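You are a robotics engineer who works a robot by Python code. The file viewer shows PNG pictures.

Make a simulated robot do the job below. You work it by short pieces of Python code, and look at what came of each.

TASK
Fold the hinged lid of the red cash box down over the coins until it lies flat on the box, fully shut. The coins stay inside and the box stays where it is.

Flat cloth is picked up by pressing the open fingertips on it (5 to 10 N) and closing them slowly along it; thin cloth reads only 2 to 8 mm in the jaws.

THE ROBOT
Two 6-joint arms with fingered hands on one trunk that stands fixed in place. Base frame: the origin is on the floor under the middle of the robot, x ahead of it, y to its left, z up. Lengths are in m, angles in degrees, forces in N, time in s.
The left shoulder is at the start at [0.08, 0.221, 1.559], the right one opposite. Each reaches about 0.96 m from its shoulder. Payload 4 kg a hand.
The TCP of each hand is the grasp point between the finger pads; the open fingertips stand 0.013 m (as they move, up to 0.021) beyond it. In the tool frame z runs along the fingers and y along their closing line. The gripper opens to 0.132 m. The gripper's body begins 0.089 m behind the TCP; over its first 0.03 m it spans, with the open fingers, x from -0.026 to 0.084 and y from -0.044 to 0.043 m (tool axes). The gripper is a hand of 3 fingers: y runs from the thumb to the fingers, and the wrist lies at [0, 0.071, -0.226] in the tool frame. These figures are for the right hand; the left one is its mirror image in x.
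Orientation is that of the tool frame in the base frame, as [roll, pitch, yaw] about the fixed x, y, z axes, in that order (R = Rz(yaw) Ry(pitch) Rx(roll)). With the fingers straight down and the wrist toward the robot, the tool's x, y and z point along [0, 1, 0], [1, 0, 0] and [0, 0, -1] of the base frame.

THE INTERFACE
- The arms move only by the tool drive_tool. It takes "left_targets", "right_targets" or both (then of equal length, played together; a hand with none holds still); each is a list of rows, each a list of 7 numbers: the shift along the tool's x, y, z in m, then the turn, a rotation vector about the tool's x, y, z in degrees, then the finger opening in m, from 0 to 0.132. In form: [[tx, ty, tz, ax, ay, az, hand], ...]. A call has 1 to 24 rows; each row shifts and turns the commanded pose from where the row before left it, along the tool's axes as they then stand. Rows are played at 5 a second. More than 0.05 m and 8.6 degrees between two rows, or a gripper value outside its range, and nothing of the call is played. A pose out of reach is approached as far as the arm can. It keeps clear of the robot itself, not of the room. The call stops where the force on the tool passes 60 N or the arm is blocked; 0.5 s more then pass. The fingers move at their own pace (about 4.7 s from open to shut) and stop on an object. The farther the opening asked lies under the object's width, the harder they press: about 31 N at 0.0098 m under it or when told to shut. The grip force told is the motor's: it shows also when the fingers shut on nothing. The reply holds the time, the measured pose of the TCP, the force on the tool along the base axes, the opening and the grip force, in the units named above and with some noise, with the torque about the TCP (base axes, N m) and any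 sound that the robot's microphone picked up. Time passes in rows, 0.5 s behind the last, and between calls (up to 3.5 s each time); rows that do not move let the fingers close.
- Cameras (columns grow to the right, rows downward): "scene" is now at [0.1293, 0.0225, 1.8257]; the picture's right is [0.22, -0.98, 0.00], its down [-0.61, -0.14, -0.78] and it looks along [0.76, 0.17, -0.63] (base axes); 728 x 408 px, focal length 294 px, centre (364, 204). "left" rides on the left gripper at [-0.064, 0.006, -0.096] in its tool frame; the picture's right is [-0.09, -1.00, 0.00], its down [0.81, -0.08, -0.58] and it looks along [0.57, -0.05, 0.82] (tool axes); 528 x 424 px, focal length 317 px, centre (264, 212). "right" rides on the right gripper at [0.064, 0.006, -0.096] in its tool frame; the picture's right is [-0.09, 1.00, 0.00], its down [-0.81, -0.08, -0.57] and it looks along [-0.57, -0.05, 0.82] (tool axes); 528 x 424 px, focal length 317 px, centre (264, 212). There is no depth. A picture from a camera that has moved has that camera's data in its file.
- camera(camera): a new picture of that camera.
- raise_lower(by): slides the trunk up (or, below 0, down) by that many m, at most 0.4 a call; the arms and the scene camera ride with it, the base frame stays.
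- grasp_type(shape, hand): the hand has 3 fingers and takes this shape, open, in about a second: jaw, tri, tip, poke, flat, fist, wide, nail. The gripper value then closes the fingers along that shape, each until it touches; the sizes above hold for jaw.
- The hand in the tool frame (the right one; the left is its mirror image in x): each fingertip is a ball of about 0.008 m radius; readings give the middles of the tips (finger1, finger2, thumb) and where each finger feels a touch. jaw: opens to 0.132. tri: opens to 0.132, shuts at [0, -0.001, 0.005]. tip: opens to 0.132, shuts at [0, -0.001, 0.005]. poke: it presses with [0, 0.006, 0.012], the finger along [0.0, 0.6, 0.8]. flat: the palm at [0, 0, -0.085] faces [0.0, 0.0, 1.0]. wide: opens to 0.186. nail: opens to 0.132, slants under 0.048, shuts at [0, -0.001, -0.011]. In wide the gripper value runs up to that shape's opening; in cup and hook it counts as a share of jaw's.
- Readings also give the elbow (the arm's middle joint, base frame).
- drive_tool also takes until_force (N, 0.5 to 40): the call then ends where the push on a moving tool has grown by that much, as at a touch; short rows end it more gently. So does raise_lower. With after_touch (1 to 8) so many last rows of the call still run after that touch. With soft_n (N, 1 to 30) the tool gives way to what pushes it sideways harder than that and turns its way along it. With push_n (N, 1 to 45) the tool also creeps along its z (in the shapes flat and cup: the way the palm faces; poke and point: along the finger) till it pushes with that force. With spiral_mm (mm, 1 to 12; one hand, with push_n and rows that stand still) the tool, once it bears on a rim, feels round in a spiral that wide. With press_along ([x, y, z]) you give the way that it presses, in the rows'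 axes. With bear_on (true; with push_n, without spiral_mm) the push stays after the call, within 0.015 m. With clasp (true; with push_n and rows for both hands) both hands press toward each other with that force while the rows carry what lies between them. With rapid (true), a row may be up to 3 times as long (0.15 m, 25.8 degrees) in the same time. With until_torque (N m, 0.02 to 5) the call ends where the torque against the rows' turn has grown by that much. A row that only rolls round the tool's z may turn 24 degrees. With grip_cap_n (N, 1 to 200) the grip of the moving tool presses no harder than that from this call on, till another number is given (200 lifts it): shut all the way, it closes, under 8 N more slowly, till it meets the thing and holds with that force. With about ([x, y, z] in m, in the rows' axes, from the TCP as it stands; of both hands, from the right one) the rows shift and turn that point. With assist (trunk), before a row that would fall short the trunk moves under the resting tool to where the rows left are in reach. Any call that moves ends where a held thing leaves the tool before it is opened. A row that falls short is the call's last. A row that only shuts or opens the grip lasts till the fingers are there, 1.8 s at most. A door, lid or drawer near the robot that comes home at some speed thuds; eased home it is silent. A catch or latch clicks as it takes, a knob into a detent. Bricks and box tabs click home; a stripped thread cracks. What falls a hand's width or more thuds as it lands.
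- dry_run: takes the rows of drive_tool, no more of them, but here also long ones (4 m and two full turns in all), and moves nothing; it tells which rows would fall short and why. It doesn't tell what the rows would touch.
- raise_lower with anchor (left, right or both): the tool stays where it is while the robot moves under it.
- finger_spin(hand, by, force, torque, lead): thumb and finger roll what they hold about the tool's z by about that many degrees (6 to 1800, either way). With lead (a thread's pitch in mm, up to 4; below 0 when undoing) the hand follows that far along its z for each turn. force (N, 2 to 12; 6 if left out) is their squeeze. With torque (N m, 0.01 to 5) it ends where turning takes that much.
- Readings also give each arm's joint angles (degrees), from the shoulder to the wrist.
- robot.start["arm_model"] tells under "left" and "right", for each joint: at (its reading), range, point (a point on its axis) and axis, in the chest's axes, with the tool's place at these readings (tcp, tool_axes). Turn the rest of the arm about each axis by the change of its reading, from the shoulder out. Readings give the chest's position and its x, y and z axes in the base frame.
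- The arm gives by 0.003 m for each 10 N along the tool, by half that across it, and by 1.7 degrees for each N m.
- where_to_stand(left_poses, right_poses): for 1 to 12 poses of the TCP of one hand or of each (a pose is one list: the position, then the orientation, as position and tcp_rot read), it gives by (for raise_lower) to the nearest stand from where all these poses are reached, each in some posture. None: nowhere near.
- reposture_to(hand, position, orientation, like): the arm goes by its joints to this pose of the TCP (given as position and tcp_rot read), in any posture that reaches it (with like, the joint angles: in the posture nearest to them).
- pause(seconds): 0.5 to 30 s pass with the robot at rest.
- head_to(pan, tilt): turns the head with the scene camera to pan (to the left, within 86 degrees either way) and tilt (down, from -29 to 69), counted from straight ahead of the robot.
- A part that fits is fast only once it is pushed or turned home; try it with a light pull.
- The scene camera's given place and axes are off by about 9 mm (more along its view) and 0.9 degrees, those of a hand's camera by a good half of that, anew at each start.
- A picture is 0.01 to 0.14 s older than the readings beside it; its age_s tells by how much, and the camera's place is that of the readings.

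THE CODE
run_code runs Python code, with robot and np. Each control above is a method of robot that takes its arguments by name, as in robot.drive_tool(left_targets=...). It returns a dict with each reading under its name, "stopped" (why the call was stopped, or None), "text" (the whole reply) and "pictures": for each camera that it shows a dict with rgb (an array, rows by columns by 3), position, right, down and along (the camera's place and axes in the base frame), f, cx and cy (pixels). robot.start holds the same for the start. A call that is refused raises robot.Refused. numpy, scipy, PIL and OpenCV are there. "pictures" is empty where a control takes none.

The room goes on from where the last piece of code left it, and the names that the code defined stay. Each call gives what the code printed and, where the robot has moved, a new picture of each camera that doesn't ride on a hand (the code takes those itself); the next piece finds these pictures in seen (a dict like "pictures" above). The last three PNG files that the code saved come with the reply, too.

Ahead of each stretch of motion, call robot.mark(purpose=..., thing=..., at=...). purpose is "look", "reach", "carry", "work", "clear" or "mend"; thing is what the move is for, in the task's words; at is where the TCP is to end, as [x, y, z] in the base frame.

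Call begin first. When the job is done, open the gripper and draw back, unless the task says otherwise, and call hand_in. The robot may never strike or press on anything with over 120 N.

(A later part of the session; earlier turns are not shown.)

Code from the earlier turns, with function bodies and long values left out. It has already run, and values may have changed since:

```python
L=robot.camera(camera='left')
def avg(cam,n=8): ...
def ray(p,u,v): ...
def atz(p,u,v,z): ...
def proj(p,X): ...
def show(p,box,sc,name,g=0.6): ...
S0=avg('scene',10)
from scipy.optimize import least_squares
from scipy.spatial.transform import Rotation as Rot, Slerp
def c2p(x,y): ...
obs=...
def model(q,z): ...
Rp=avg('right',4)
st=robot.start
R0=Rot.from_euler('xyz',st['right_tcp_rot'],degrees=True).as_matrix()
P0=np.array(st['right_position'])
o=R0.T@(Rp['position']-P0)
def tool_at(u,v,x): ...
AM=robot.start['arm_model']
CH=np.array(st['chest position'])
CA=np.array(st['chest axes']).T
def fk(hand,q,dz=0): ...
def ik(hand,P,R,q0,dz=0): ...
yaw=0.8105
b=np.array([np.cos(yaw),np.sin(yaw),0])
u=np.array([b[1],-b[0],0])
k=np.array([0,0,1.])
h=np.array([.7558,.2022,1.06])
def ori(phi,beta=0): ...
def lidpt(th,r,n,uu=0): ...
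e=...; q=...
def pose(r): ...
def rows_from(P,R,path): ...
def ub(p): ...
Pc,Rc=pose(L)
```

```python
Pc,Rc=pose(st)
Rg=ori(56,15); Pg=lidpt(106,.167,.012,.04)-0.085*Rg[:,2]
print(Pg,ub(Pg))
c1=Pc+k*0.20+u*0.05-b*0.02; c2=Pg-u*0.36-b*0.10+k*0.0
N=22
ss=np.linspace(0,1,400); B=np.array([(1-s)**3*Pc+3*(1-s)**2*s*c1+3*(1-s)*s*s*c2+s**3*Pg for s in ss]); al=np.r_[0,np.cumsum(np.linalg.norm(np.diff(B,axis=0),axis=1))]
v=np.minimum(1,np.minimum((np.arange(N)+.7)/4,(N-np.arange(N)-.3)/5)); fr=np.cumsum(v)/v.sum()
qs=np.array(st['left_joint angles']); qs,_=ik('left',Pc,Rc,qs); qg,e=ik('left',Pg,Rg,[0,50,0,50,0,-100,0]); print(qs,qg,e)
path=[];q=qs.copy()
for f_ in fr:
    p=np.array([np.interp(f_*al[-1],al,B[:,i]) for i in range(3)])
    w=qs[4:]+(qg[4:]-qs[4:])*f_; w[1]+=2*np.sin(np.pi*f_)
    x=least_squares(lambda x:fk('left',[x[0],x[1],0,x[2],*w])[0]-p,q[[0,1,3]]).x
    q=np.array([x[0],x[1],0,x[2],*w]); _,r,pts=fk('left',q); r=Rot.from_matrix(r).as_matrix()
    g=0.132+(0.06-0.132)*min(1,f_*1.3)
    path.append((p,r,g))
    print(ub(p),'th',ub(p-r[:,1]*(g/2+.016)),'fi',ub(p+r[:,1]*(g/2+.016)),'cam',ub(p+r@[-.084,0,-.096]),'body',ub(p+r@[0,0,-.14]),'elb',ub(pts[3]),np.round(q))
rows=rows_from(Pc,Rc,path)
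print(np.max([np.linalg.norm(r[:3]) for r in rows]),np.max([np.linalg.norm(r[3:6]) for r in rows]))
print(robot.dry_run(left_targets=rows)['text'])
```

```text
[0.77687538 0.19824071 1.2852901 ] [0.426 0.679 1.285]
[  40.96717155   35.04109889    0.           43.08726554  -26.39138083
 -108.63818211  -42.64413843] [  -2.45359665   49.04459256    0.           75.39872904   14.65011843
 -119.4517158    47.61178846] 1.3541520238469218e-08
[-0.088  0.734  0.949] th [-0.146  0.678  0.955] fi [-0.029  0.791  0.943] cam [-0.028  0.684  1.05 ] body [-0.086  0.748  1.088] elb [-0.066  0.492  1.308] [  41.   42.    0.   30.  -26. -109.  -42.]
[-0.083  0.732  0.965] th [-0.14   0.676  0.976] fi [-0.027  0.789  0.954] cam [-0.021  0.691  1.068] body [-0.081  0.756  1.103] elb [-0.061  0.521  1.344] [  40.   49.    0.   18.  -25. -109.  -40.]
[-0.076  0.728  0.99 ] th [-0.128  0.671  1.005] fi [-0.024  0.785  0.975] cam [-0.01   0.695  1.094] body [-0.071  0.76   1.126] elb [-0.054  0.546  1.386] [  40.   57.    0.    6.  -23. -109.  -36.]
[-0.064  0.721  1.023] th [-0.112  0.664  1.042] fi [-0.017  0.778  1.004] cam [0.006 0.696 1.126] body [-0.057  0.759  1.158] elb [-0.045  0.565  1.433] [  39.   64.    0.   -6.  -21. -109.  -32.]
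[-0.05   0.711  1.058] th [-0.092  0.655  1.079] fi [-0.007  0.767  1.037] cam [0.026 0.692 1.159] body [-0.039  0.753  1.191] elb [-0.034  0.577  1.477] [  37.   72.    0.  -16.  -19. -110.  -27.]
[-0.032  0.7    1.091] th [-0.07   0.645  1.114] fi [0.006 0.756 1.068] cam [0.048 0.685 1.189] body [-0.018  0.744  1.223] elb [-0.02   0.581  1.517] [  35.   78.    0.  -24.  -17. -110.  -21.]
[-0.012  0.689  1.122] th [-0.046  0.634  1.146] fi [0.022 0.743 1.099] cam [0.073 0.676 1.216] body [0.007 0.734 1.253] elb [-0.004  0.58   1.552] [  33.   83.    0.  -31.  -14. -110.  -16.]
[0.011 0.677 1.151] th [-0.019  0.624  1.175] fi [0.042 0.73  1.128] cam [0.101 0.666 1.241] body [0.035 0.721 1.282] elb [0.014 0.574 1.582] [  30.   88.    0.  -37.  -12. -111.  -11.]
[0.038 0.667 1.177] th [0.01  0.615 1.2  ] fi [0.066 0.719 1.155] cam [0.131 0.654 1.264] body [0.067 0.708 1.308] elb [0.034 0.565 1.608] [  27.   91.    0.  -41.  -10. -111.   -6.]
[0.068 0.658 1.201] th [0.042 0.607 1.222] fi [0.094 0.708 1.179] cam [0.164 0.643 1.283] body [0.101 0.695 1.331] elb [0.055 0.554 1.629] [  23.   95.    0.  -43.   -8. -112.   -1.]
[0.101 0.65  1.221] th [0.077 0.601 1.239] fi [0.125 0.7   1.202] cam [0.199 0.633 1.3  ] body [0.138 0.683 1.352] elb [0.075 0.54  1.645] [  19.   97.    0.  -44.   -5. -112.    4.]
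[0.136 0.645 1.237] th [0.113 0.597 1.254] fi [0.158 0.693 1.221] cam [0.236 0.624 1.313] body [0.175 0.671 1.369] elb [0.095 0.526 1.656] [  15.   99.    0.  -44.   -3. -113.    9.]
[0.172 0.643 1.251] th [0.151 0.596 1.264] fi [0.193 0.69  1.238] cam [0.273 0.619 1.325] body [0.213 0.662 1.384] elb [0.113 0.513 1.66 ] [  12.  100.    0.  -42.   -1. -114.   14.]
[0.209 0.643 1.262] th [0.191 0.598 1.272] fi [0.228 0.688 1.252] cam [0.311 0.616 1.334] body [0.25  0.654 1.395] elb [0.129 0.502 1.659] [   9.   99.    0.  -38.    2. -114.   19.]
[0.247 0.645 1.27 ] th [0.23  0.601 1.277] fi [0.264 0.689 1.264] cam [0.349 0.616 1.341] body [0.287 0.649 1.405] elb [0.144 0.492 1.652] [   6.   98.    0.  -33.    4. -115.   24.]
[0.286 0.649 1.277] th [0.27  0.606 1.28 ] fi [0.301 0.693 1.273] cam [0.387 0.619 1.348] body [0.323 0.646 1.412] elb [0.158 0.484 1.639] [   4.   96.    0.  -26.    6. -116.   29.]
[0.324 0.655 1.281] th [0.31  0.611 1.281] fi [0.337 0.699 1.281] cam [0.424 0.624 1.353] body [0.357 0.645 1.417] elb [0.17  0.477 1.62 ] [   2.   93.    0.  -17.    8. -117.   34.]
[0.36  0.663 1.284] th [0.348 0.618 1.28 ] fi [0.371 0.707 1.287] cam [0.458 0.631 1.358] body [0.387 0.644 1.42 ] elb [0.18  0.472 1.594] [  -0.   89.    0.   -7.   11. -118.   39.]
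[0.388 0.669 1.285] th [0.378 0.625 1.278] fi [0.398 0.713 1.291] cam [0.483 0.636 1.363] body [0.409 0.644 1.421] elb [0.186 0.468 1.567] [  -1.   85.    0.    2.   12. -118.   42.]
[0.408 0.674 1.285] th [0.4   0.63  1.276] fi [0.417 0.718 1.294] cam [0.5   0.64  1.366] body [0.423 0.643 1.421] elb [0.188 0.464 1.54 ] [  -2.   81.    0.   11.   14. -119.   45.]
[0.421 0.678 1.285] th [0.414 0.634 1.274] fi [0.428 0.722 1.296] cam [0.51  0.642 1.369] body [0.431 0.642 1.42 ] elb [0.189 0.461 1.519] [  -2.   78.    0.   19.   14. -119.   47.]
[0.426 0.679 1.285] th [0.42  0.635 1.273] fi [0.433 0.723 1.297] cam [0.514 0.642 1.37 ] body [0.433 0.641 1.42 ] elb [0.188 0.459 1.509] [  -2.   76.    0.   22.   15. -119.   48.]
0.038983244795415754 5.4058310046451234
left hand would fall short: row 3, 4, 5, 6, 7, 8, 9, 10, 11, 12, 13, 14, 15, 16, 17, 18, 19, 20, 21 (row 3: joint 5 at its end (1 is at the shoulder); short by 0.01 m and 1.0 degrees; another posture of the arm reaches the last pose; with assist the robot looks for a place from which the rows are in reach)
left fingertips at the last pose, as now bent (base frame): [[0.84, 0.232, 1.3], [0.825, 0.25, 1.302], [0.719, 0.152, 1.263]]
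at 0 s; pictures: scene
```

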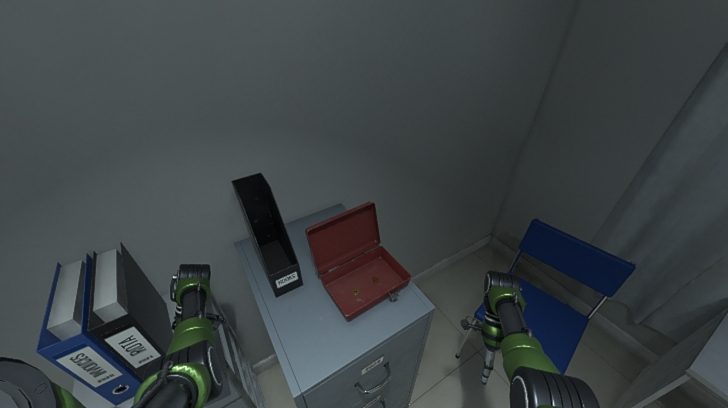

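```python
Rg=ori(46,15); Pg=u*.428+b*.668+k*1.28
qg,e=ik('left',Pg,Rg,[0,50,0,50,0,-100,0]); print(Pg,qg,e)
c1=Pc+k*0.19+u*0.06+b*0.0; c2=Pg-u*0.34-b*0.03+k*0.0
B=np.array([(1-s)**3*Pc+3*(1-s)**2*s*c1+3*(1-s)*s*s*c2+s**3*Pg for s in ss]); al=np.r_[0,np.cumsum(np.linalg.norm(np.diff(B,axis=0),axis=1))]
N=20
v=np.minimum(1,np.minimum((np.arange(N)+.7)/4,(N-np.arange(N)-.3)/5)); fr=np.cumsum(v)/v.sum()
sl=Slerp([0,1],Rot.from_matrix([Rc,Rg]))
def mk(A,verbose=False):
    path=[];q=qs.copy();worst=0
    for f_ in fr:
        f_=min(f_,1)
        p=np.array([np.interp(f_*al[-1],al,B[:,i]) for i in range(3)])
        d=p-[.08,.221,0]; d[2]=0; d/=np.linalg.norm(d); ax=np.cross(d,k)
        r=Rot.from_rotvec(ax*np.radians(A)*np.sin(np.pi*f_**.85)).as_matrix()@sl(f_).as_matrix()
        q,e=ik('left',p,r,q); pts=fk('left',q)[2]; worst=min(worst,q[5])
        g=0.132+(0.06-0.132)*min(1,f_*1.3)
        path.append((p,r,g))
        if verbose: print(ub(p),'th',ub(p-r[:,1]*(g/2+.016)),'fi',ub(p+r[:,1]*(g/2+.016)),'cam',ub(p+r@[-.084,0,-.096]),'body',ub(p+r@[0,0,-.14]),'elb',ub(pts[3]),np.round(q))
    return path,worst
for A in (10,15,20,25,30):
    path,w=mk(A); print(A,w)
    if w>-112.5: break
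path,w=mk(A,True)
rows=rows_from(Pc,Rc,path)
print(np.max([np.linalg.norm(r[:3]) for r in rows]),np.max([np.linalg.norm(r[3:6]) for r in rows]))
print(robot.dry_run(left_targets=rows)['text'])
```

```text
[0.77048541 0.18910377 1.28      ] [  -6.14489257   43.24761708    0.           83.17864076    5.05507578
 -115.4230654    45.12097843] 1.3212119898131647e-07
10 -141.1756808186288
15 -136.7320490583742
20 -132.02689553962128
25 -126.97919468406975
30 -122.42535699010902
[-0.087  0.735  0.949] th [-0.146  0.679  0.947] fi [-0.028  0.792  0.952] cam [-0.029  0.671  1.043] body [-0.088  0.729  1.089] elb [-0.07   0.443  1.262] [  41.   32.    0.   50.  -26. -110.  -43.]
[-0.081  0.735  0.967] th [-0.138  0.678  0.958] fi [-0.025  0.791  0.975] cam [-0.024  0.664  1.056] body [-0.084  0.718  1.106] elb [-0.072  0.418  1.244] [  41.   27.    0.   61.  -25. -112.  -42.]
[-0.071  0.733  0.994] th [-0.125  0.678  0.978] fi [-0.018  0.788  1.01 ] cam [-0.015  0.654  1.076] body [-0.078  0.7    1.13 ] elb [-0.073  0.388  1.227] [  40.   22.    0.   75.  -24. -114.  -41.]
[-0.056  0.729  1.03 ] th [-0.105  0.677  1.004] fi [-0.007  0.78   1.055] cam [-1.000e-03  6.400e-01  1.104e+00] body [-0.068  0.678  1.159] elb [-0.074  0.357  1.212] [  39.   17.    0.   88.  -21. -116.  -38.]
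[-0.036  0.722  1.067] th [-0.08   0.675  1.034] fi [0.008 0.769 1.1  ] cam [0.016 0.627 1.133] body [-0.056  0.655  1.188] elb [-0.075  0.332  1.203] [  38.   13.    0.   99.  -18. -116.  -34.]
[-0.013  0.714  1.102] th [-0.052  0.671  1.063] fi [0.025 0.757 1.142] cam [0.037 0.614 1.163] body [-0.04   0.635  1.214] elb [-0.075  0.314  1.198] [  36.   10.    0.  108.  -14. -117.  -30.]
[0.013 0.705 1.135] th [-0.02   0.667  1.091] fi [0.046 0.744 1.179] cam [0.06  0.601 1.191] body [-0.021  0.617  1.238] elb [-0.073  0.303  1.195] [  34.    8.    0.  114.  -10. -118.  -24.]
[0.042 0.696 1.164] th [0.016 0.661 1.118] fi [0.069 0.731 1.21 ] cam [0.087 0.59  1.219] body [0.002 0.602 1.259] elb [-0.07   0.297  1.194] [  31.    7.    0.  119.   -6. -118.  -18.]
[0.075 0.688 1.19 ] th [0.054 0.655 1.143] fi [0.096 0.72  1.237] cam [0.117 0.58  1.246] body [0.028 0.59  1.279] elb [-0.065  0.298  1.194] [  28.    8.    0.  123.   -2. -119.  -12.]
[0.111 0.68  1.213] th [0.095 0.649 1.166] fi [0.127 0.711 1.259] cam [0.15  0.573 1.271] body [0.059 0.58  1.297] elb [-0.056  0.304  1.196] [  24.    9.    0.  124.    2. -120.   -4.]
[0.149 0.673 1.231] th [0.137 0.643 1.187] fi [0.16  0.703 1.276] cam [0.186 0.568 1.293] body [0.093 0.574 1.313] elb [-0.044  0.314  1.2  ] [  20.   11.    0.  125.    5. -121.    3.]
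[0.188 0.668 1.247] th [0.18  0.638 1.205] fi [0.196 0.698 1.289] cam [0.224 0.565 1.313] body [0.131 0.569 1.327] elb [-0.026  0.326  1.207] [  16.   15.    0.  123.    7. -122.   11.]
[0.229 0.665 1.258] th [0.224 0.635 1.22 ] fi [0.234 0.694 1.297] cam [0.266 0.565 1.329] body [0.172 0.566 1.34 ] elb [-0.004  0.34   1.217] [  11.   18.    0.  120.    8. -122.   19.]
[0.271 0.663 1.267] th [0.268 0.634 1.232] fi [0.274 0.692 1.303] cam [0.31  0.567 1.342] body [0.215 0.566 1.352] elb [0.022 0.353 1.229] [   7.   23.    0.  115.    8. -122.   26.]
[0.313 0.662 1.274] th [0.311 0.632 1.239] fi [0.315 0.693 1.308] cam [0.355 0.571 1.352] body [0.261 0.566 1.361] elb [0.05  0.364 1.246] [   3.   28.    0.  109.    8. -122.   32.]
[0.353 0.663 1.277] th [0.352 0.632 1.244] fi [0.354 0.695 1.311] cam [0.399 0.576 1.358] body [0.306 0.568 1.369] elb [0.079 0.373 1.265] [  -1.   33.    0.  101.    7. -120.   37.]
[0.385 0.665 1.279] th [0.384 0.632 1.246] fi [0.385 0.697 1.312] cam [0.435 0.581 1.361] body [0.341 0.57  1.373] elb [0.102 0.38  1.283] [  -3.   37.    0.   94.    7. -119.   41.]
[0.408 0.666 1.28 ] th [0.407 0.634 1.248] fi [0.408 0.699 1.312] cam [0.461 0.585 1.362] body [0.368 0.572 1.376] elb [0.118 0.383 1.298] [  -5.   40.    0.   89.    6. -117.   43.]
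[0.422 0.667 1.28 ] th [0.422 0.634 1.248] fi [0.422 0.7   1.312] cam [0.477 0.587 1.362] body [0.385 0.574 1.377] elb [0.129 0.386 1.309] [  -6.   42.    0.   85.    5. -116.   45.]
[0.428 0.668 1.28 ] th [0.428 0.635 1.248] fi [0.428 0.701 1.312] cam [0.484 0.588 1.362] body [0.392 0.574 1.377] elb [0.133 0.387 1.313] [  -6.   43.    0.   83.    5. -115.   45.]
0.04272153376203641 8.51320042631864
left hand would fall short: row 4, 5, 6, 7, 8, 9, 10, 11, 12, 13 (row 4: joint 5 at its end (1 is at the shoulder); short by 0.022 m and 4.0 degrees; no clear posture reaches the last pose from here; it does with the tool turned by [11.0, -3.0, 9.0] degrees about the base axes; with assist the robot looks for a place from which the rows are in reach)
left fingertips at the last pose, as now bent (base frame): [[0.816, 0.217, 1.331], [0.802, 0.236, 1.327], [0.735, 0.149, 1.226]]
at 0 s; pictures: scene
```

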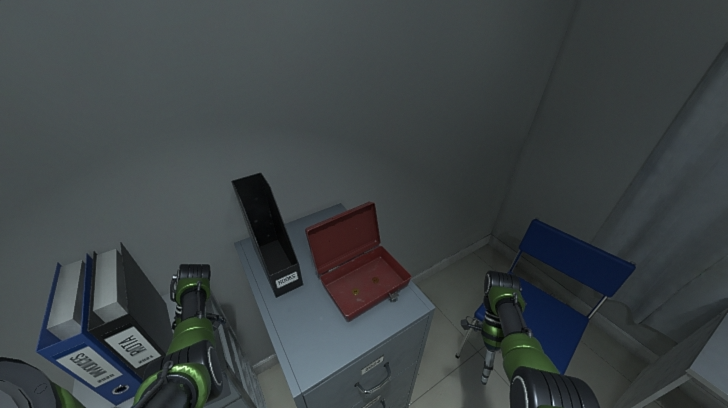

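```python
Rg=ori(41,15); Pg=u*.425+b*.650+k*1.262
qg,e=ik('left',Pg,Rg,[0,50,0,50,0,-100,0]); print(Pg,qg,e)
c1=Pc+k*0.19+u*0.05-b*0.02; c2=Pg-u*0.28-b*0.045-k*0.04
B=np.array([(1-s)**3*Pc+3*(1-s)**2*s*c1+3*(1-s)*s*s*c2+s**3*Pg for s in ss]); al=np.r_[0,np.cumsum(np.linalg.norm(np.diff(B,axis=0),axis=1))]
N=23
v=np.minimum(1,np.minimum((np.arange(N)+.7)/5,(N-np.arange(N)-.3)/5)); fr=np.cumsum(v)/v.sum()
sl=Slerp([0,1],Rot.from_matrix([Rc,Rg]))
for A in (26,28,30,32,34,36,38,40):
    path,w=mk(A); print(A,w)
    if w>-112.5: break
path,w=mk(A,True)
rows=rows_from(Pc,Rc,path)
print(np.max([np.linalg.norm(r[:3]) for r in rows]),np.max([np.linalg.norm(r[3:6]) for r in rows]))
print(robot.dry_run(left_targets=rows)['text'])
```

```text
[0.75590706 0.17812781 1.262     ] [-8.85432608e+00  3.78594994e+01  0.00000000e+00  8.82007448e+01
  3.68337447e-02 -1.12127041e+02  4.47349451e+01] 2.7844393457598926e-13
26 -117.55060856710722
28 -115.95574694353729
30 -114.77092294463941
32 -113.88761477160567
34 -113.36347697236583
36 -112.908825654208
38 -112.62157668563422
40 -112.3823088920231
[-0.088  0.735  0.947] th [-0.147  0.678  0.945] fi [-0.029  0.791  0.949] cam [-0.03   0.67   1.041] body [-0.089  0.729  1.087] elb [-0.07   0.444  1.263] [  41.   32.    0.   49.  -26. -110.  -43.]
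[-0.085  0.733  0.959] th [-0.142  0.677  0.951] fi [-0.027  0.789  0.966] cam [-0.027  0.663  1.048] body [-0.087  0.717  1.098] elb [-0.072  0.419  1.245] [  41.   27.    0.   60.  -26. -111.  -43.]
[-0.079  0.73   0.977] th [-0.134  0.675  0.962] fi [-0.023  0.785  0.991] cam [-0.022  0.652  1.059] body [-0.084  0.7    1.113] elb [-0.074  0.388  1.227] [  40.   22.    0.   72.  -25. -112.  -41.]
[-0.069  0.726  1.001] th [-0.121  0.674  0.977] fi [-0.016  0.778  1.024] cam [-0.013  0.638  1.074] body [-0.078  0.677  1.131] elb [-0.076  0.354  1.211] [  40.   16.    0.   84.  -23. -111.  -39.]
[-0.053  0.719  1.029] th [-0.101  0.671  0.997] fi [-0.005  0.766  1.062] cam [0.    0.622 1.093] body [-0.069  0.651  1.151] elb [-0.079  0.319  1.199] [  39.   11.    0.   95.  -20. -110.  -35.]
[-0.034  0.71   1.058] th [-0.077  0.668  1.018] fi [0.009 0.752 1.099] cam [0.017 0.606 1.112] body [-0.056  0.627  1.168] elb [-0.081  0.287  1.191] [  37.    6.    0.  105.  -17. -107.  -31.]
[-0.012  0.701  1.085] th [-0.05   0.665  1.038] fi [0.026 0.737 1.131] cam [0.036 0.591 1.13 ] body [-0.042  0.605  1.183] elb [-0.084  0.261  1.187] [  36.    2.    0.  112.  -13. -104.  -27.]
[0.012 0.691 1.109] th [-0.02   0.66   1.058] fi [0.045 0.722 1.159] cam [0.057 0.578 1.149] body [-0.025  0.587  1.195] elb [-0.087  0.241  1.185] [  34.   -2.    0.  118.   -9. -102.  -22.]
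[0.039 0.681 1.13 ] th [0.013 0.655 1.077] fi [0.065 0.708 1.183] cam [0.08  0.567 1.167] body [-0.006  0.573  1.207] elb [-0.089  0.227  1.184] [  31.   -4.    0.  122.   -6. -100.  -17.]
[0.067 0.672 1.15 ] th [0.047 0.649 1.096] fi [0.088 0.696 1.204] cam [0.106 0.556 1.186] body [0.016 0.561 1.218] elb [-0.091  0.22   1.184] [ 28.  -5.   0. 125.  -3. -98. -12.]
[0.097 0.664 1.167] th [0.082 0.642 1.114] fi [0.112 0.686 1.221] cam [0.133 0.547 1.205] body [0.041 0.551 1.229] elb [-0.091  0.219  1.184] [ 25.  -5.   0. 126.  -0. -97.  -7.]
[0.128 0.657 1.183] th [0.118 0.635 1.131] fi [0.139 0.678 1.235] cam [0.161 0.54  1.224] body [0.068 0.544 1.24 ] elb [-0.088  0.225  1.184] [ 21.  -4.   0. 127.   2. -98.  -1.]
[0.161 0.65  1.197] th [0.154 0.629 1.147] fi [0.167 0.672 1.247] cam [0.192 0.535 1.242] body [0.098 0.539 1.253] elb [-0.08   0.236  1.184] [ 17.  -2.   0. 127.   3. -99.   5.]
[0.194 0.646 1.209] th [0.19  0.623 1.162] fi [0.197 0.668 1.256] cam [0.224 0.533 1.26 ] body [0.13  0.535 1.266] elb [-0.068  0.251  1.186] [  13.    1.    0.  126.    4. -101.   11.]
[0.227 0.642 1.22 ] th [0.226 0.619 1.176] fi [0.229 0.665 1.264] cam [0.258 0.532 1.276] body [0.164 0.532 1.279] elb [-0.05  0.27  1.19] [   9.    5.    0.  124.    5. -103.   17.]
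[0.261 0.64  1.23 ] th [0.261 0.616 1.189] fi [0.262 0.664 1.27 ] cam [0.294 0.533 1.292] body [0.199 0.531 1.293] elb [-0.026  0.289  1.197] [   5.   10.    0.  121.    4. -106.   23.]
[0.296 0.639 1.238] th [0.297 0.614 1.2  ] fi [0.295 0.664 1.277] cam [0.332 0.537 1.305] body [0.237 0.532 1.307] elb [0.002 0.308 1.208] [   1.   15.    0.  117.    4. -108.   29.]
[0.331 0.64  1.246] th [0.332 0.613 1.208] fi [0.33  0.667 1.283] cam [0.371 0.542 1.317] body [0.277 0.535 1.32 ] elb [0.033 0.325 1.223] [  -2.   21.    0.  111.    3. -110.   34.]
[0.364 0.642 1.252] th [0.364 0.614 1.216] fi [0.363 0.671 1.289] cam [0.409 0.548 1.326] body [0.315 0.538 1.332] elb [0.063 0.34  1.241] [  -5.   26.    0.  104.    2. -112.   38.]
[0.389 0.645 1.257] th [0.39  0.616 1.221] fi [0.389 0.674 1.292] cam [0.439 0.554 1.331] body [0.346 0.542 1.34 ] elb [0.088 0.35  1.259] [  -7.   31.    0.   98.    1. -112.   41.]
[0.408 0.647 1.26 ] th [0.409 0.618 1.224] fi [0.408 0.677 1.295] cam [0.461 0.559 1.335] body [0.368 0.545 1.346] elb [0.105 0.356 1.273] [  -8.   35.    0.   93.    1. -112.   43.]
[0.42  0.649 1.261] th [0.42  0.619 1.226] fi [0.42  0.679 1.296] cam [0.476 0.562 1.336] body [0.383 0.547 1.349] elb [0.117 0.36  1.283] [  -9.   37.    0.   90.    0. -112.   44.]
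[0.425 0.65  1.262] th [0.425 0.62  1.227] fi [0.425 0.68  1.297] cam [0.481 0.564 1.337] body [0.389 0.548 1.351] elb [0.121 0.362 1.288] [  -9.   38.    0.   88.    0. -112.   45.]
0.035607313272977434 9.124909754284618
every row is in reach
left fingertips at the last pose, as now bent (base frame): [[0.798, 0.203, 1.318], [0.785, 0.222, 1.314], [0.724, 0.142, 1.204]]
at 0 s; pictures: scene
```

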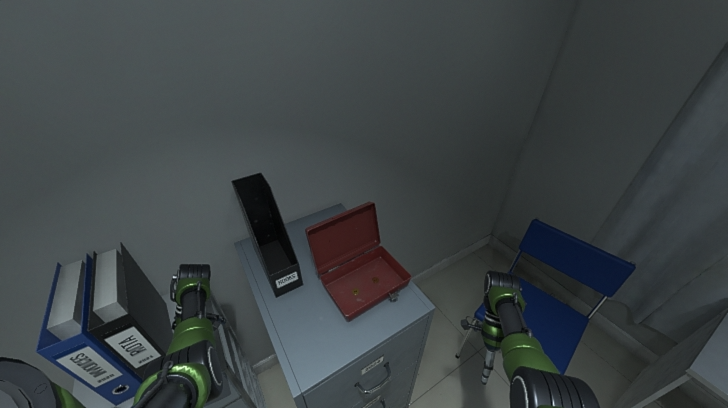

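```python
path,w=mk(33); rows=rows_from(Pc,Rc,path)
mr=np.max([np.linalg.norm(r[3:6]) for r in rows]); t=robot.dry_run(left_targets=rows)['text']; print(w,mr,t)
def brief(r): print({k_:r[k_] for k_ in r if k_.startswith('left') or k_ in('stopped','clock','chest position') or 'sound' in k_})
if mr<8.55 and 'every row' in t:
    robot.mark(purpose='reach',thing='hinged lid of the red cash box',at=Pg.tolist())
    r1=robot.drive_tool(left_targets=rows); print(r1['text'])
    Pc,Rc=path[-1][:2]
    H1=avg('left',6); show(H1,(0,0,528,424),2,'h1.png',.7)
    S1=avg('scene',8); show(S1,(290,190,430,330),8,'s1.png')
```

```text
-113.62616800388521 8.022085201407336 every row is in reach
left fingertips at the last pose, as now bent (base frame): [[0.798, 0.203, 1.318], [0.785, 0.222, 1.314], [0.724, 0.141, 1.204]]
clock: 5.9
left_position: [0.7529, 0.1745, 1.2643]
left_tcp_rot: [130.0, 9.8, 124.9]
left_ft_force: [0.7, 0.7, 0.5]
left_wrist_torque: [-0.03, 0.02, 0.02]
left_grip_width: 0.0602
left_gripper_force: 0.1
left_shape: jaw
left_fingertips: [[-0.0121, 0.0374, 0.0048], [0.0122, 0.0383, 0.0046], [0.0003, -0.0392, 0.0036]]
left_joint angles: [-9.4, 37.3, 0.0, 90.2, -0.2, -113.4, 45.1]
left_elbow: [0.3328, 0.178, 1.2818]
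right_position: [0.6007, -0.2205, 0.942]
right_tcp_rot: [-180.0, 0.0, 90.1]
right_ft_force: [0.5, 0.6, 0.0]
right_wrist_torque: [-0.02, 0.02, 0.0]
right_grip_width: 0.1319
right_gripper_force: 0.0
right_shape: jaw
right_fingertips: [[0.012, 0.074, 0.0052], [-0.0123, 0.0736, 0.0055], [-0.0004, -0.0747, 0.0045]]
right_joint angles: [0.0, 39.0, 0.0, 36.9, 0.0, -115.8, 0.1]
right_elbow: [0.3475, -0.2198, 1.2911]
left joints allow a turn about the tool's z of: [0.0, -120.0]
trunk travel left (down, up): [-0.811, 0.029]
chest position: [0.0053, 0.001, 1.5589]
chest axes: [[1.0, 0.0, -0.0035], [0.0, 1.0, 0.0002], [0.0035, -0.0002, 1.0]]
head pan, tilt: [12.5, 38.7]
at 6 s; pictures: scene, h1.png, s1.png
```

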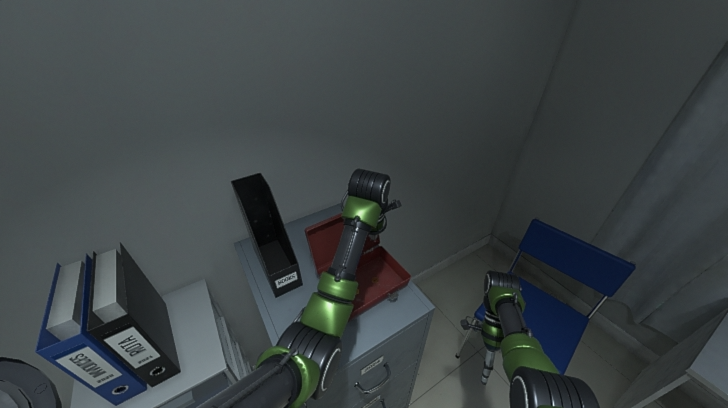

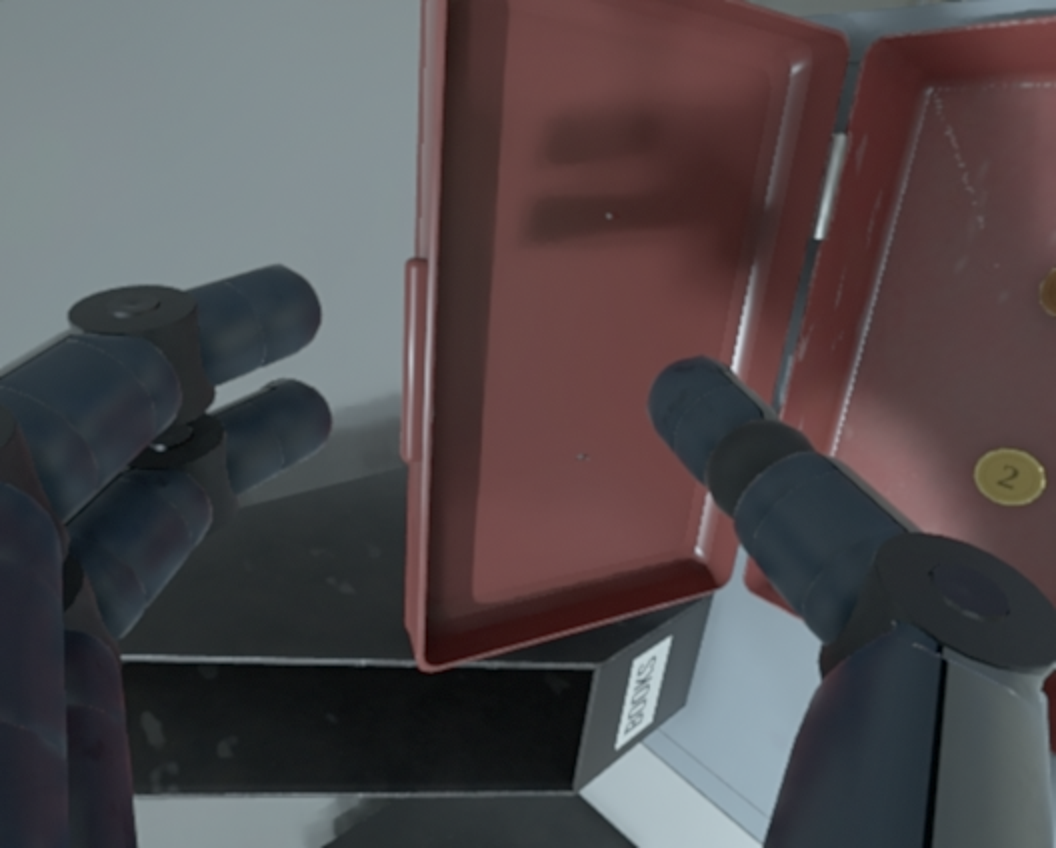

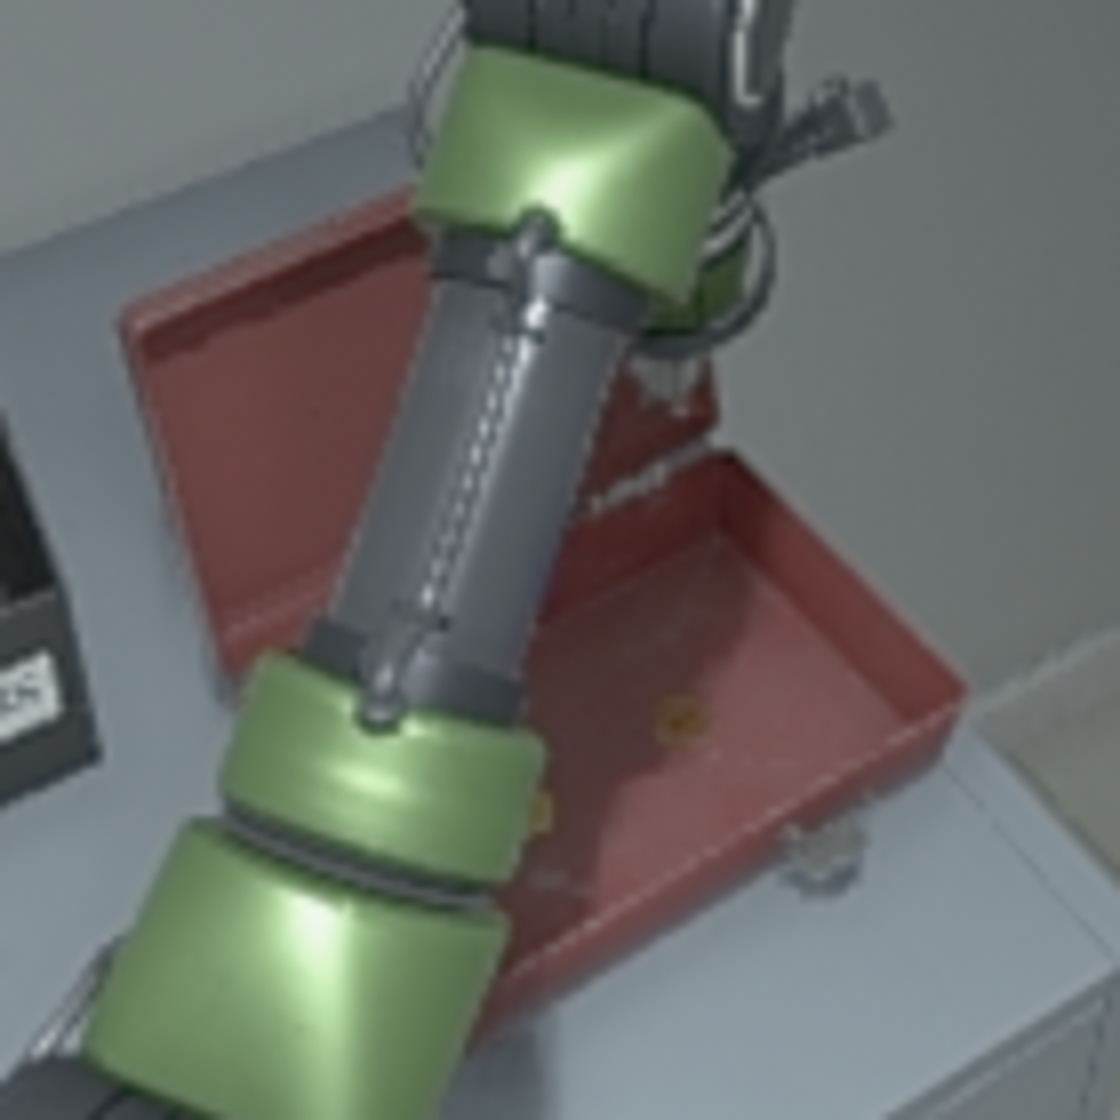

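```python
def tri(views):
    A=np.zeros((3,3));y=np.zeros(3)
    for p,uv in views:
        d=ray(p,*uv); M=np.eye(3)-np.outer(d,d); A+=M; y+=M@p['position']
    X=np.linalg.solve(A,y); return X,[np.round(proj(p,X)-uv,1) for p,uv in views]
hp=lambda x,y:(x/2,y/2)
pairs={'rivR':(hp(611,215),c2p(531,307)),'rivL':(hp(583,457),c2p(317,409)),'coin':(hp(1009,476),c2p(524,811)),'tl':(hp(425,673),c2p(138,332)),
'hb1':(hp(840,134),c2p(672,472)),'hb2':(hp(820,238),c2p(595,503)),'hr':(hp(870,40),c2p(733,442)),'hl':(hp(742,588),c2p(238,692)),'file':(hp(686,707),(276,297)),'file2':(hp(596,668),(298,263))}
for n_,(a,c) in pairs.items():
    X,e=tri([(H1,a),(S0,c)]); print(n_,np.round(X,4),ub(X),e)
P1,R1=pose(r1); print(P1-Pc,Rot.from_matrix(Rc.T@R1).as_rotvec(degrees=True))
print({k_:v for k_,v in H1.items() if k_!='rgb'}); print(R1.T@(H1['position']-P1), Rc.T@(H1['position']-Pc))
for t_ in r1['left_fingertips']: print(2*proj(H1,P1+R1@t_),2*proj(H1,Pc+Rc@t_))
print({k_:v for k_,v in S1.items() if k_!='rgb'});print({k_:v for k_,v in S0.items() if k_!='rgb'})
show(H1,(170,0,330,212),6,'a.png',.7); show(H1,(170,200,400,370),5,'b.png',.7); show(H1,(340,0,528,220),5,'c.png',.7)
```

```text
rivR [0.8299 0.2069 1.1456] [0.459 0.722 1.146] [array([9.8, 0.4]), array([-1. , -1.9])]
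rivL [0.7601 0.2793 1.1386] [0.358 0.726 1.139] [array([8.2, 0.7]), array([-1., -2.])]
coin [0.681  0.1797 1.0011] [0.37  0.6   1.001] [array([10.2, -2.5]), array([-2.1, -1. ])]
tl [0.7065 0.323  1.2224] [0.289 0.721 1.222] [array([7.3, 1.4]), array([-0.5, -1.9])]
hb1 [0.8388 0.1514 1.0447] [0.503 0.688 1.045] [array([12.5, -6.5]), array([-2.4, -1.3])]
hb2 [0.8034 0.1769 1.0566] [0.46  0.682 1.057] [array([10.3, -3.7]), array([-1.9, -1.3])]
hr [0.8662 0.1276 1.0384] [0.54  0.689 1.038] [array([10.7, -8. ]), array([-2.2, -0.7])]
hl [0.6758 0.2938 1.0576] [0.287 0.679 1.058] [array([ 8. , -0.1]), array([-1.6, -1.8])]
file [0.6038 0.4193 1.0076] [0.149 0.72  1.008] [array([4.5, 0.3]), array([-1.1, -1.5])]
file2 [0.6683 0.3542 1.1178] [0.24  0.717 1.118] [array([7. , 0.7]), array([-1.1, -2. ])]
[-0.00300706 -0.00362781  0.0023    ] [-0.00106223 -0.09516838  0.04884112]
{'position': array([0.7257, 0.0914, 1.3392]), 'right': array([-0.3975, -0.5482, -0.7358]), 'down': array([-0.8912,  0.4214,  0.1675]), 'along': array([ 0.2183,  0.7224, -0.6561]), 'f': 317.1, 'cx': 264.0, 'cy': 212.0, 'age_s': 0.034}
[-0.06457351  0.00478115 -0.09519907] [-0.06603827  0.00337604 -0.10010778]
[312.84748935 324.5996604 ] [313.57263935 320.40432208]
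[320.39903165 437.21933387] [320.81405685 429.37112972]
[726.93147284 420.94050938] [711.79887659 413.15850199]
{'position': array([0.1301, 0.0203, 1.8256]), 'right': array([ 0.2159, -0.9764, -0.001 ]), 'down': array([-0.6126, -0.1347, -0.7788]), 'along': array([ 0.7603,  0.1688, -0.6272]), 'f': 293.8, 'cx': 364.0, 'cy': 204.0, 'age_s': 0.048}
{'position': array([0.1293, 0.0225, 1.8257]), 'right': array([ 2.159e-01, -9.764e-01,  3.000e-04]), 'down': array([-0.6123, -0.1357, -0.7789]), 'along': array([ 0.7606,  0.168 , -0.6271]), 'f': 293.8, 'cx': 364.0, 'cy': 204.0, 'age_s': 0.042}
at 6 s; pictures: a.png, b.png, c.png
```

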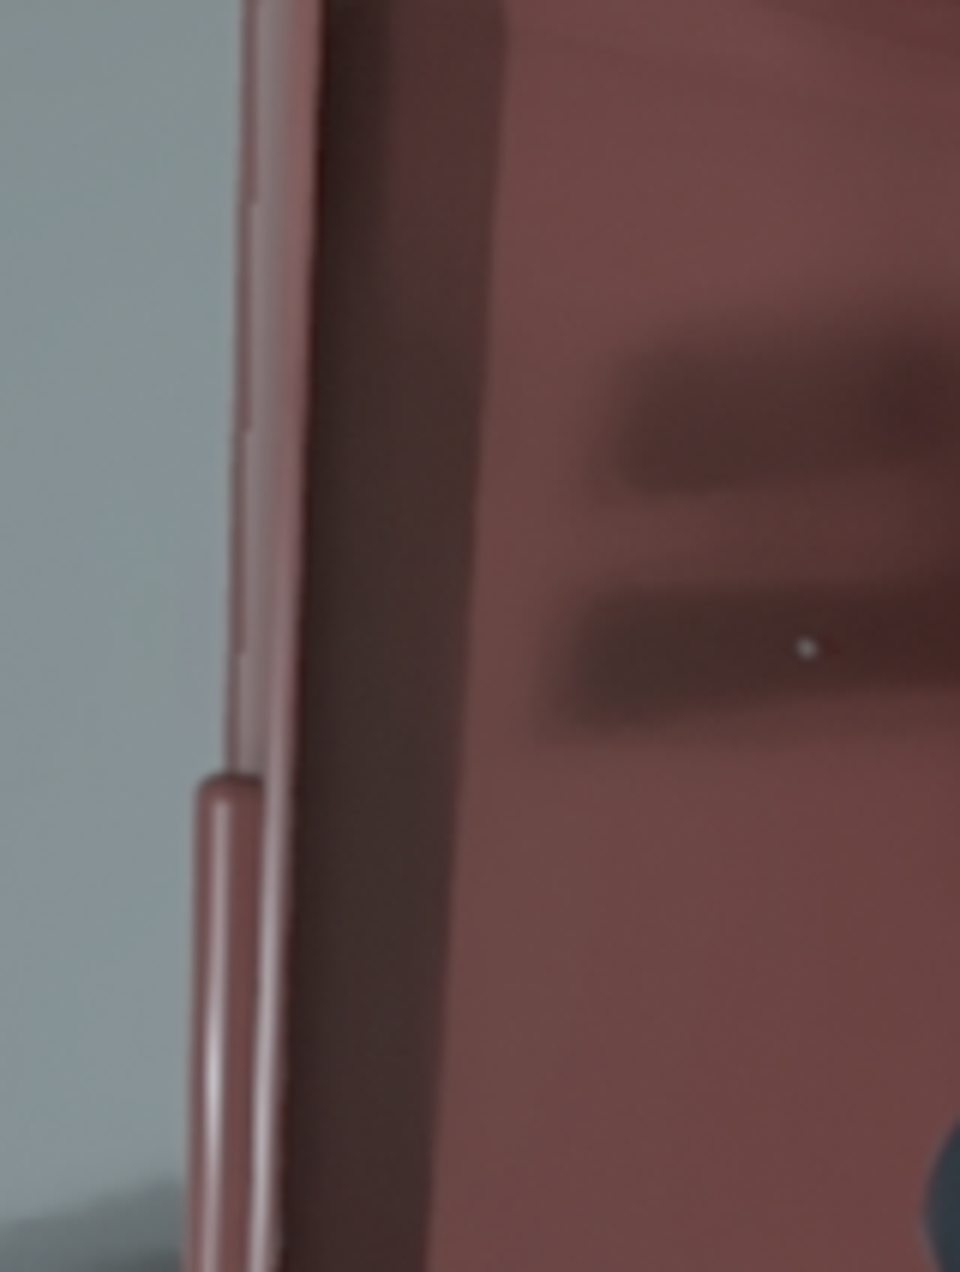

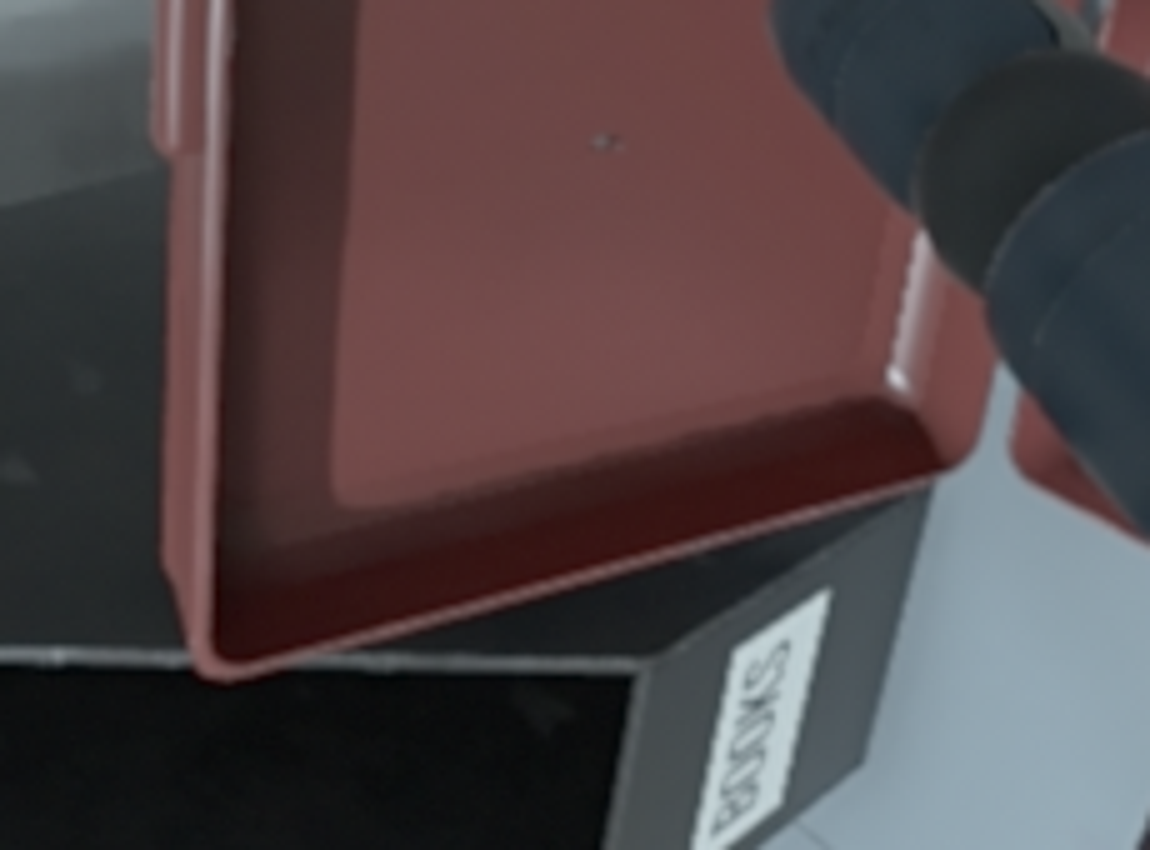

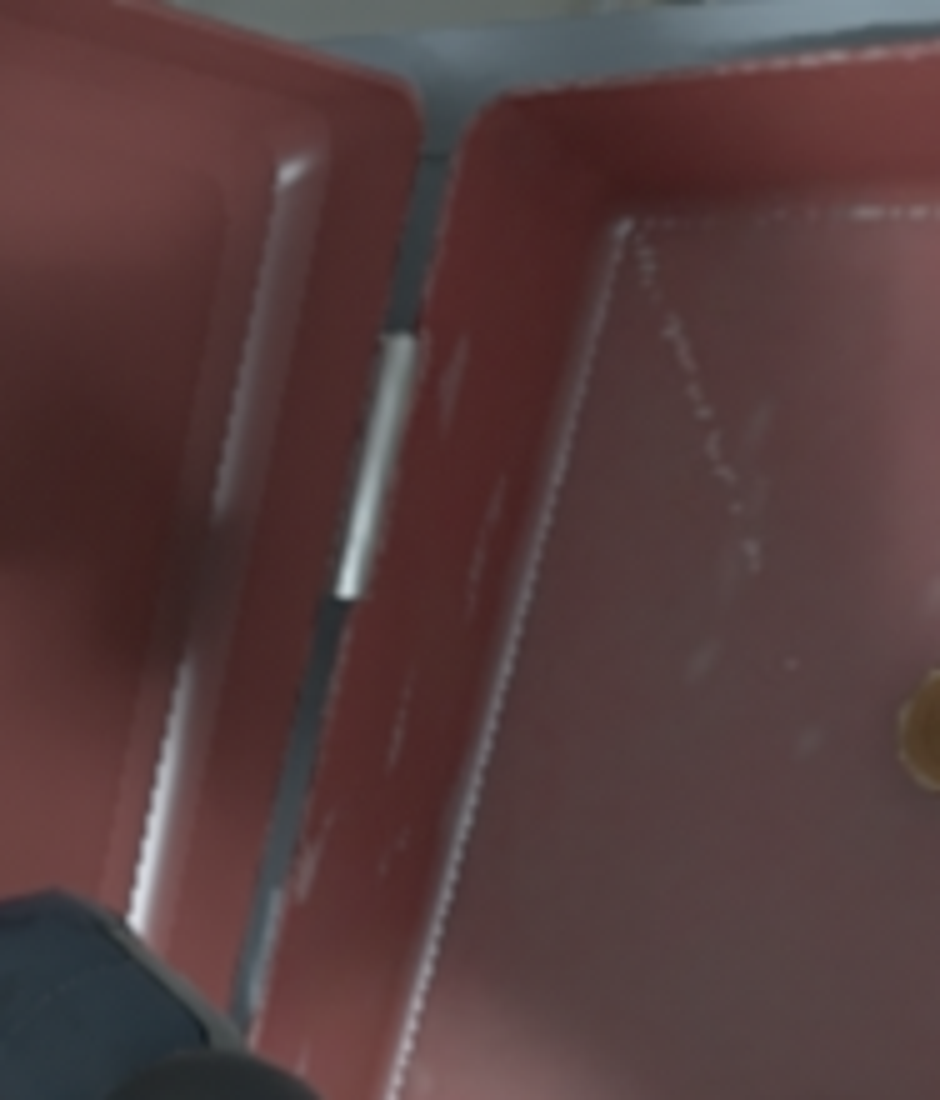

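```python
def adj(p,e):
    M=np.c_[p['right'],p['down'],p['along']]; M2=M@Rot.from_rotvec(e[3:]).as_matrix()
    q=dict(p); q.update(position=np.array(p['position'])+M@e[:3],right=M2[:,0],down=M2[:,1],along=M2[:,2]); return q
def frame(x):
    yw=x[3]; b_=np.array([np.cos(yw),np.sin(yw),0]);u_=np.array([b_[1],-b_[0],0]); h_=x[:3]
    def Lp(th,r,n,uu): return h_+u_*uu+r*(-b_*np.cos(th)+k*np.sin(th))+n*(b_*np.sin(th)+k*np.cos(th))
    return Lp
def ld(p,A,B_,uv):
    a=proj(p,A);c=proj(p,B_);d=(c-a)/np.linalg.norm(c-a); w=np.array(uv)-a; return d[0]*w[1]-d[1]*w[0]
ap=lambda x,y:(170+x/6,y/6); bp=lambda x,y:(170+x/5,200+y/5); cp=lambda x,y:(340+x/5,y/5)
G=0.003
def res(x,extra=None):
    Lp=frame(x); W,D,th,T,H=x[4:9]; S=adj(S0,x[9:15]); Hc=adj(H1,x[15:21]); ru,rr,rn,cu,cr,h1,h2=x[21:28]
    o=[]; w=W/2
    pt=lambda p,X,uv,s:o.extend((proj(p,X)-np.array(uv))/s)
    ln=lambda p,A,B_,uvs,s:o.extend([ld(p,A,B_,uv)/s for uv in uvs])
    pt(S,Lp(th,rr,rn,ru),c2p(531,307),.4);pt(S,Lp(th,rr,rn,-ru),c2p(317,409),.4)
    pt(Hc,Lp(th,rr,rn,ru),ap(815,648),.8);pt(Hc,Lp(th,rr,rn,-ru),bp(606,141),.8)
    pt(S,Lp(0,cr,-H+.004,cu),c2p(524,811),.4);pt(Hc,Lp(0,cr,-H+.004,cu),hp(1009,476),.8)
    pt(Hc,Lp(0,0,0,h1),cp(400,335),1);pt(Hc,Lp(0,0,0,h2),cp(346,598),1)
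    pt(S,Lp(0,0,0,h1),c2p(668,472),.7);pt(S,Lp(0,0,0,h2),c2p(595,503),.7);pt(S,Lp(0,0,0,-h1),c2p(308,648),.7);pt(S,Lp(0,0,0,-h2),c2p(393,608),.7)
    # rims
    ln(S,Lp(0,D,0,-w),Lp(0,D,0,w),[c2p(520,975),c2p(720,853),c2p(930,722)],.5)
    ln(S,Lp(0,G,0,-w),Lp(0,D,0,-w),[c2p(270,752),c2p(425,977)],.5)
    ln(S,Lp(0,G,0,w),Lp(0,D,0,w),[c2p(765,475),c2p(945,660)],.5)
    ln(S,Lp(th,D,0,-w),Lp(th,D,0,w),[c2p(180,311),c2p(640,118)],.6)
    ln(S,Lp(th,D-.002,T-.002,-w),Lp(th,D-.002,T-.002,w),[c2p(180,281),c2p(600,104)],.6)
    ln(S,Lp(th,G,0,w),Lp(th,D,0,w),[c2p(686,150),c2p(721,390)],.5)
    ln(S,Lp(0,D,-H,-w),Lp(0,D,-H,w),[c2p(520,1031),c2p(920,778)],.8)
    ln(Hc,Lp(th,D,0,-w),Lp(th,D,0,w),[ap(297,50),ap(268,700),bp(200,450),bp(196,620)],1)
    ln(Hc,Lp(th,D-.001,T-.005,-w),Lp(th,D-.001,T-.005,w),[ap(241,50),ap(224,700),bp(168,250),bp(162,520)],1.5)
    ln(Hc,Lp(th,G,0,-w),Lp(th,D,0,-w),[bp(300,667),bp(900,489)],.8)
    ln(Hc,Lp(th,G,0,w),Lp(th,D,0,w),[cp(180,2),cp(380,72)],.8)
    ln(Hc,Lp(0,G,0,w),Lp(0,D,0,w),[cp(540,86),cp(920,40)],.8)
    ln(Hc,Lp(0,G,0,-w),Lp(0,D,0,-w),[bp(1040,488),bp(1140,544)],.8)
    ln(Hc,Lp(0,G,0,-w),Lp(0,G,0,w),[cp(450,180),cp(300,840),bp(1012,420)],1)
    for t_,uv in zip(r1['left_fingertips'],[hp(275,313),hp(290,420),hp(695,403)]): pt(Hc,P1+R1@t_,uv,3)
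    pt(S,P0+R0@np.array(st['right_fingertips'][2]),(440+308/7,260+855/7),1)
    o.extend(x[9:12]/[.005,.005,.008]);o.extend(x[12:15]/np.radians(.55));o.extend(x[15:18]/[.003,.003,.004]);o.extend(x[18:21]/np.radians(.35))
    if extra: extra(x,Lp,pt,ln,o)
    return np.array(o)
x0=np.r_[h,yaw,.24,.167,1.85,.024,.045,np.zeros(12),.05,.085,.02,-.04,.08,.09,.05]
rr_=least_squares(res,x0,x_scale=.01); X=rr_.x
cov=np.linalg.inv(rr_.jac.T@rr_.jac); sd=np.sqrt(np.diag(cov))
print(np.round(X,4));print(np.round(sd,4));print(np.degrees(X[[3,6]]),ub(X[:3]));print(np.round(rr_.fun,1))
Hc=adj(H1,X[15:21]); o=R1.T@(Hc['position']-P1)
def tool_at(u_,v_,x):
    d=R1.T@ray(Hc,u_/2,v_/2); return np.round(o+d*(x-o[0])/d[0],4)
print('f1 joint',tool_at(133,307,-.0225),'f2 joint',tool_at(172,437,.002),'th dist',tool_at(760,465,0),'th joint',tool_at(968,588,-.013))
print([tool_at(*uv,-.012) for uv in[(320,313),(275,313),(212,385),(190,290),(65,515),(0,380),(180,420)]])
print([tool_at(*uv,0) for uv in[(655,385),(695,403),(705,485),(770,410),(825,640),(915,535),(770,840)]])
```

```text
[ 7.6450e-01  2.1560e-01  1.0590e+00  8.1740e-01  2.4490e-01  1.6930e-01
  1.8188e+00  2.4100e-02  4.8400e-02 -6.0000e-04 -1.6000e-03  7.5000e-03
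  2.9000e-03 -9.4000e-03 -3.0000e-03  5.5000e-03  2.5000e-03  1.0000e-04
 -1.9000e-03  2.9000e-03  1.4000e-03  5.0600e-02  8.7000e-02  2.5500e-02
 -3.9000e-02  8.5000e-02  8.8600e-02  4.8700e-02]
[0.0016 0.0022 0.0026 0.0052 0.0019 0.0014 0.009  0.0017 0.002  0.0042
 0.004  0.0044 0.0043 0.0045 0.0043 0.001  0.0009 0.0017 0.0049 0.0051
 0.0041 0.0006 0.0015 0.0017 0.0008 0.001  0.001  0.0008]
[ 46.83282868 104.21031289] [0.405 0.683 1.059]
[-0.3  1.2  0.5 -0.4 -0.  -0.4 -0.3  0.2  0.1 -1.7  0.3  0.6 -0.4 -0.
 -1.5 -0.7 -0.8 -0.8 -1.3  0.6 -0.5  0.3 -0.4 -0.3  0.6  0.3 -0.6  0.7
  0.1 -0.1  0.   0.2  0.8 -0.3 -0.4 -0.   0.4 -2.  -2.7  0.1 -1.2 -0.3
  0.   0.5  0.3 -0.2 -0.1 -0.4  0.3  0.8 -0.8  0.9 -0.6 -0.6  0.  -0.6
  0.1 -0.5  0.6 -0.7 -0.   0.6  0.2  0.6  0.1 -0.6 -0.1 -0.3  0.9  0.3
 -1.  -0.3  1.8  0.8  0.  -0.3  0.5  0.2]
f1 joint [-0.0225  0.0476 -0.0189] f2 joint [ 0.002   0.0497 -0.015 ] th dist [ 0.     -0.0462 -0.0137] th joint [-0.013  -0.0542 -0.0502]
[array([-0.012 ,  0.0303,  0.0048]), array([-0.012 ,  0.0376,  0.0034]), array([-0.012 ,  0.0388, -0.0202]), array([-0.012 ,  0.0544,  0.0095]), array([-0.012 ,  0.0434, -0.0471]), array([-0.012 ,  0.0657, -0.023 ]), array([-0.012 ,  0.0394, -0.0289])]
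[array([ 0.    , -0.0322,  0.0098]), array([ 0.    , -0.0391,  0.0043]), array([ 0.    , -0.0353, -0.0199]), array([ 0.    , -0.0536,  0.0039]), array([ 0.    , -0.0437, -0.0482]), array([ 0.    , -0.0657, -0.0282]), array([ 0.    , -0.0295, -0.0708])]
at 6 s; pictures: none, as the robot has not moved
```

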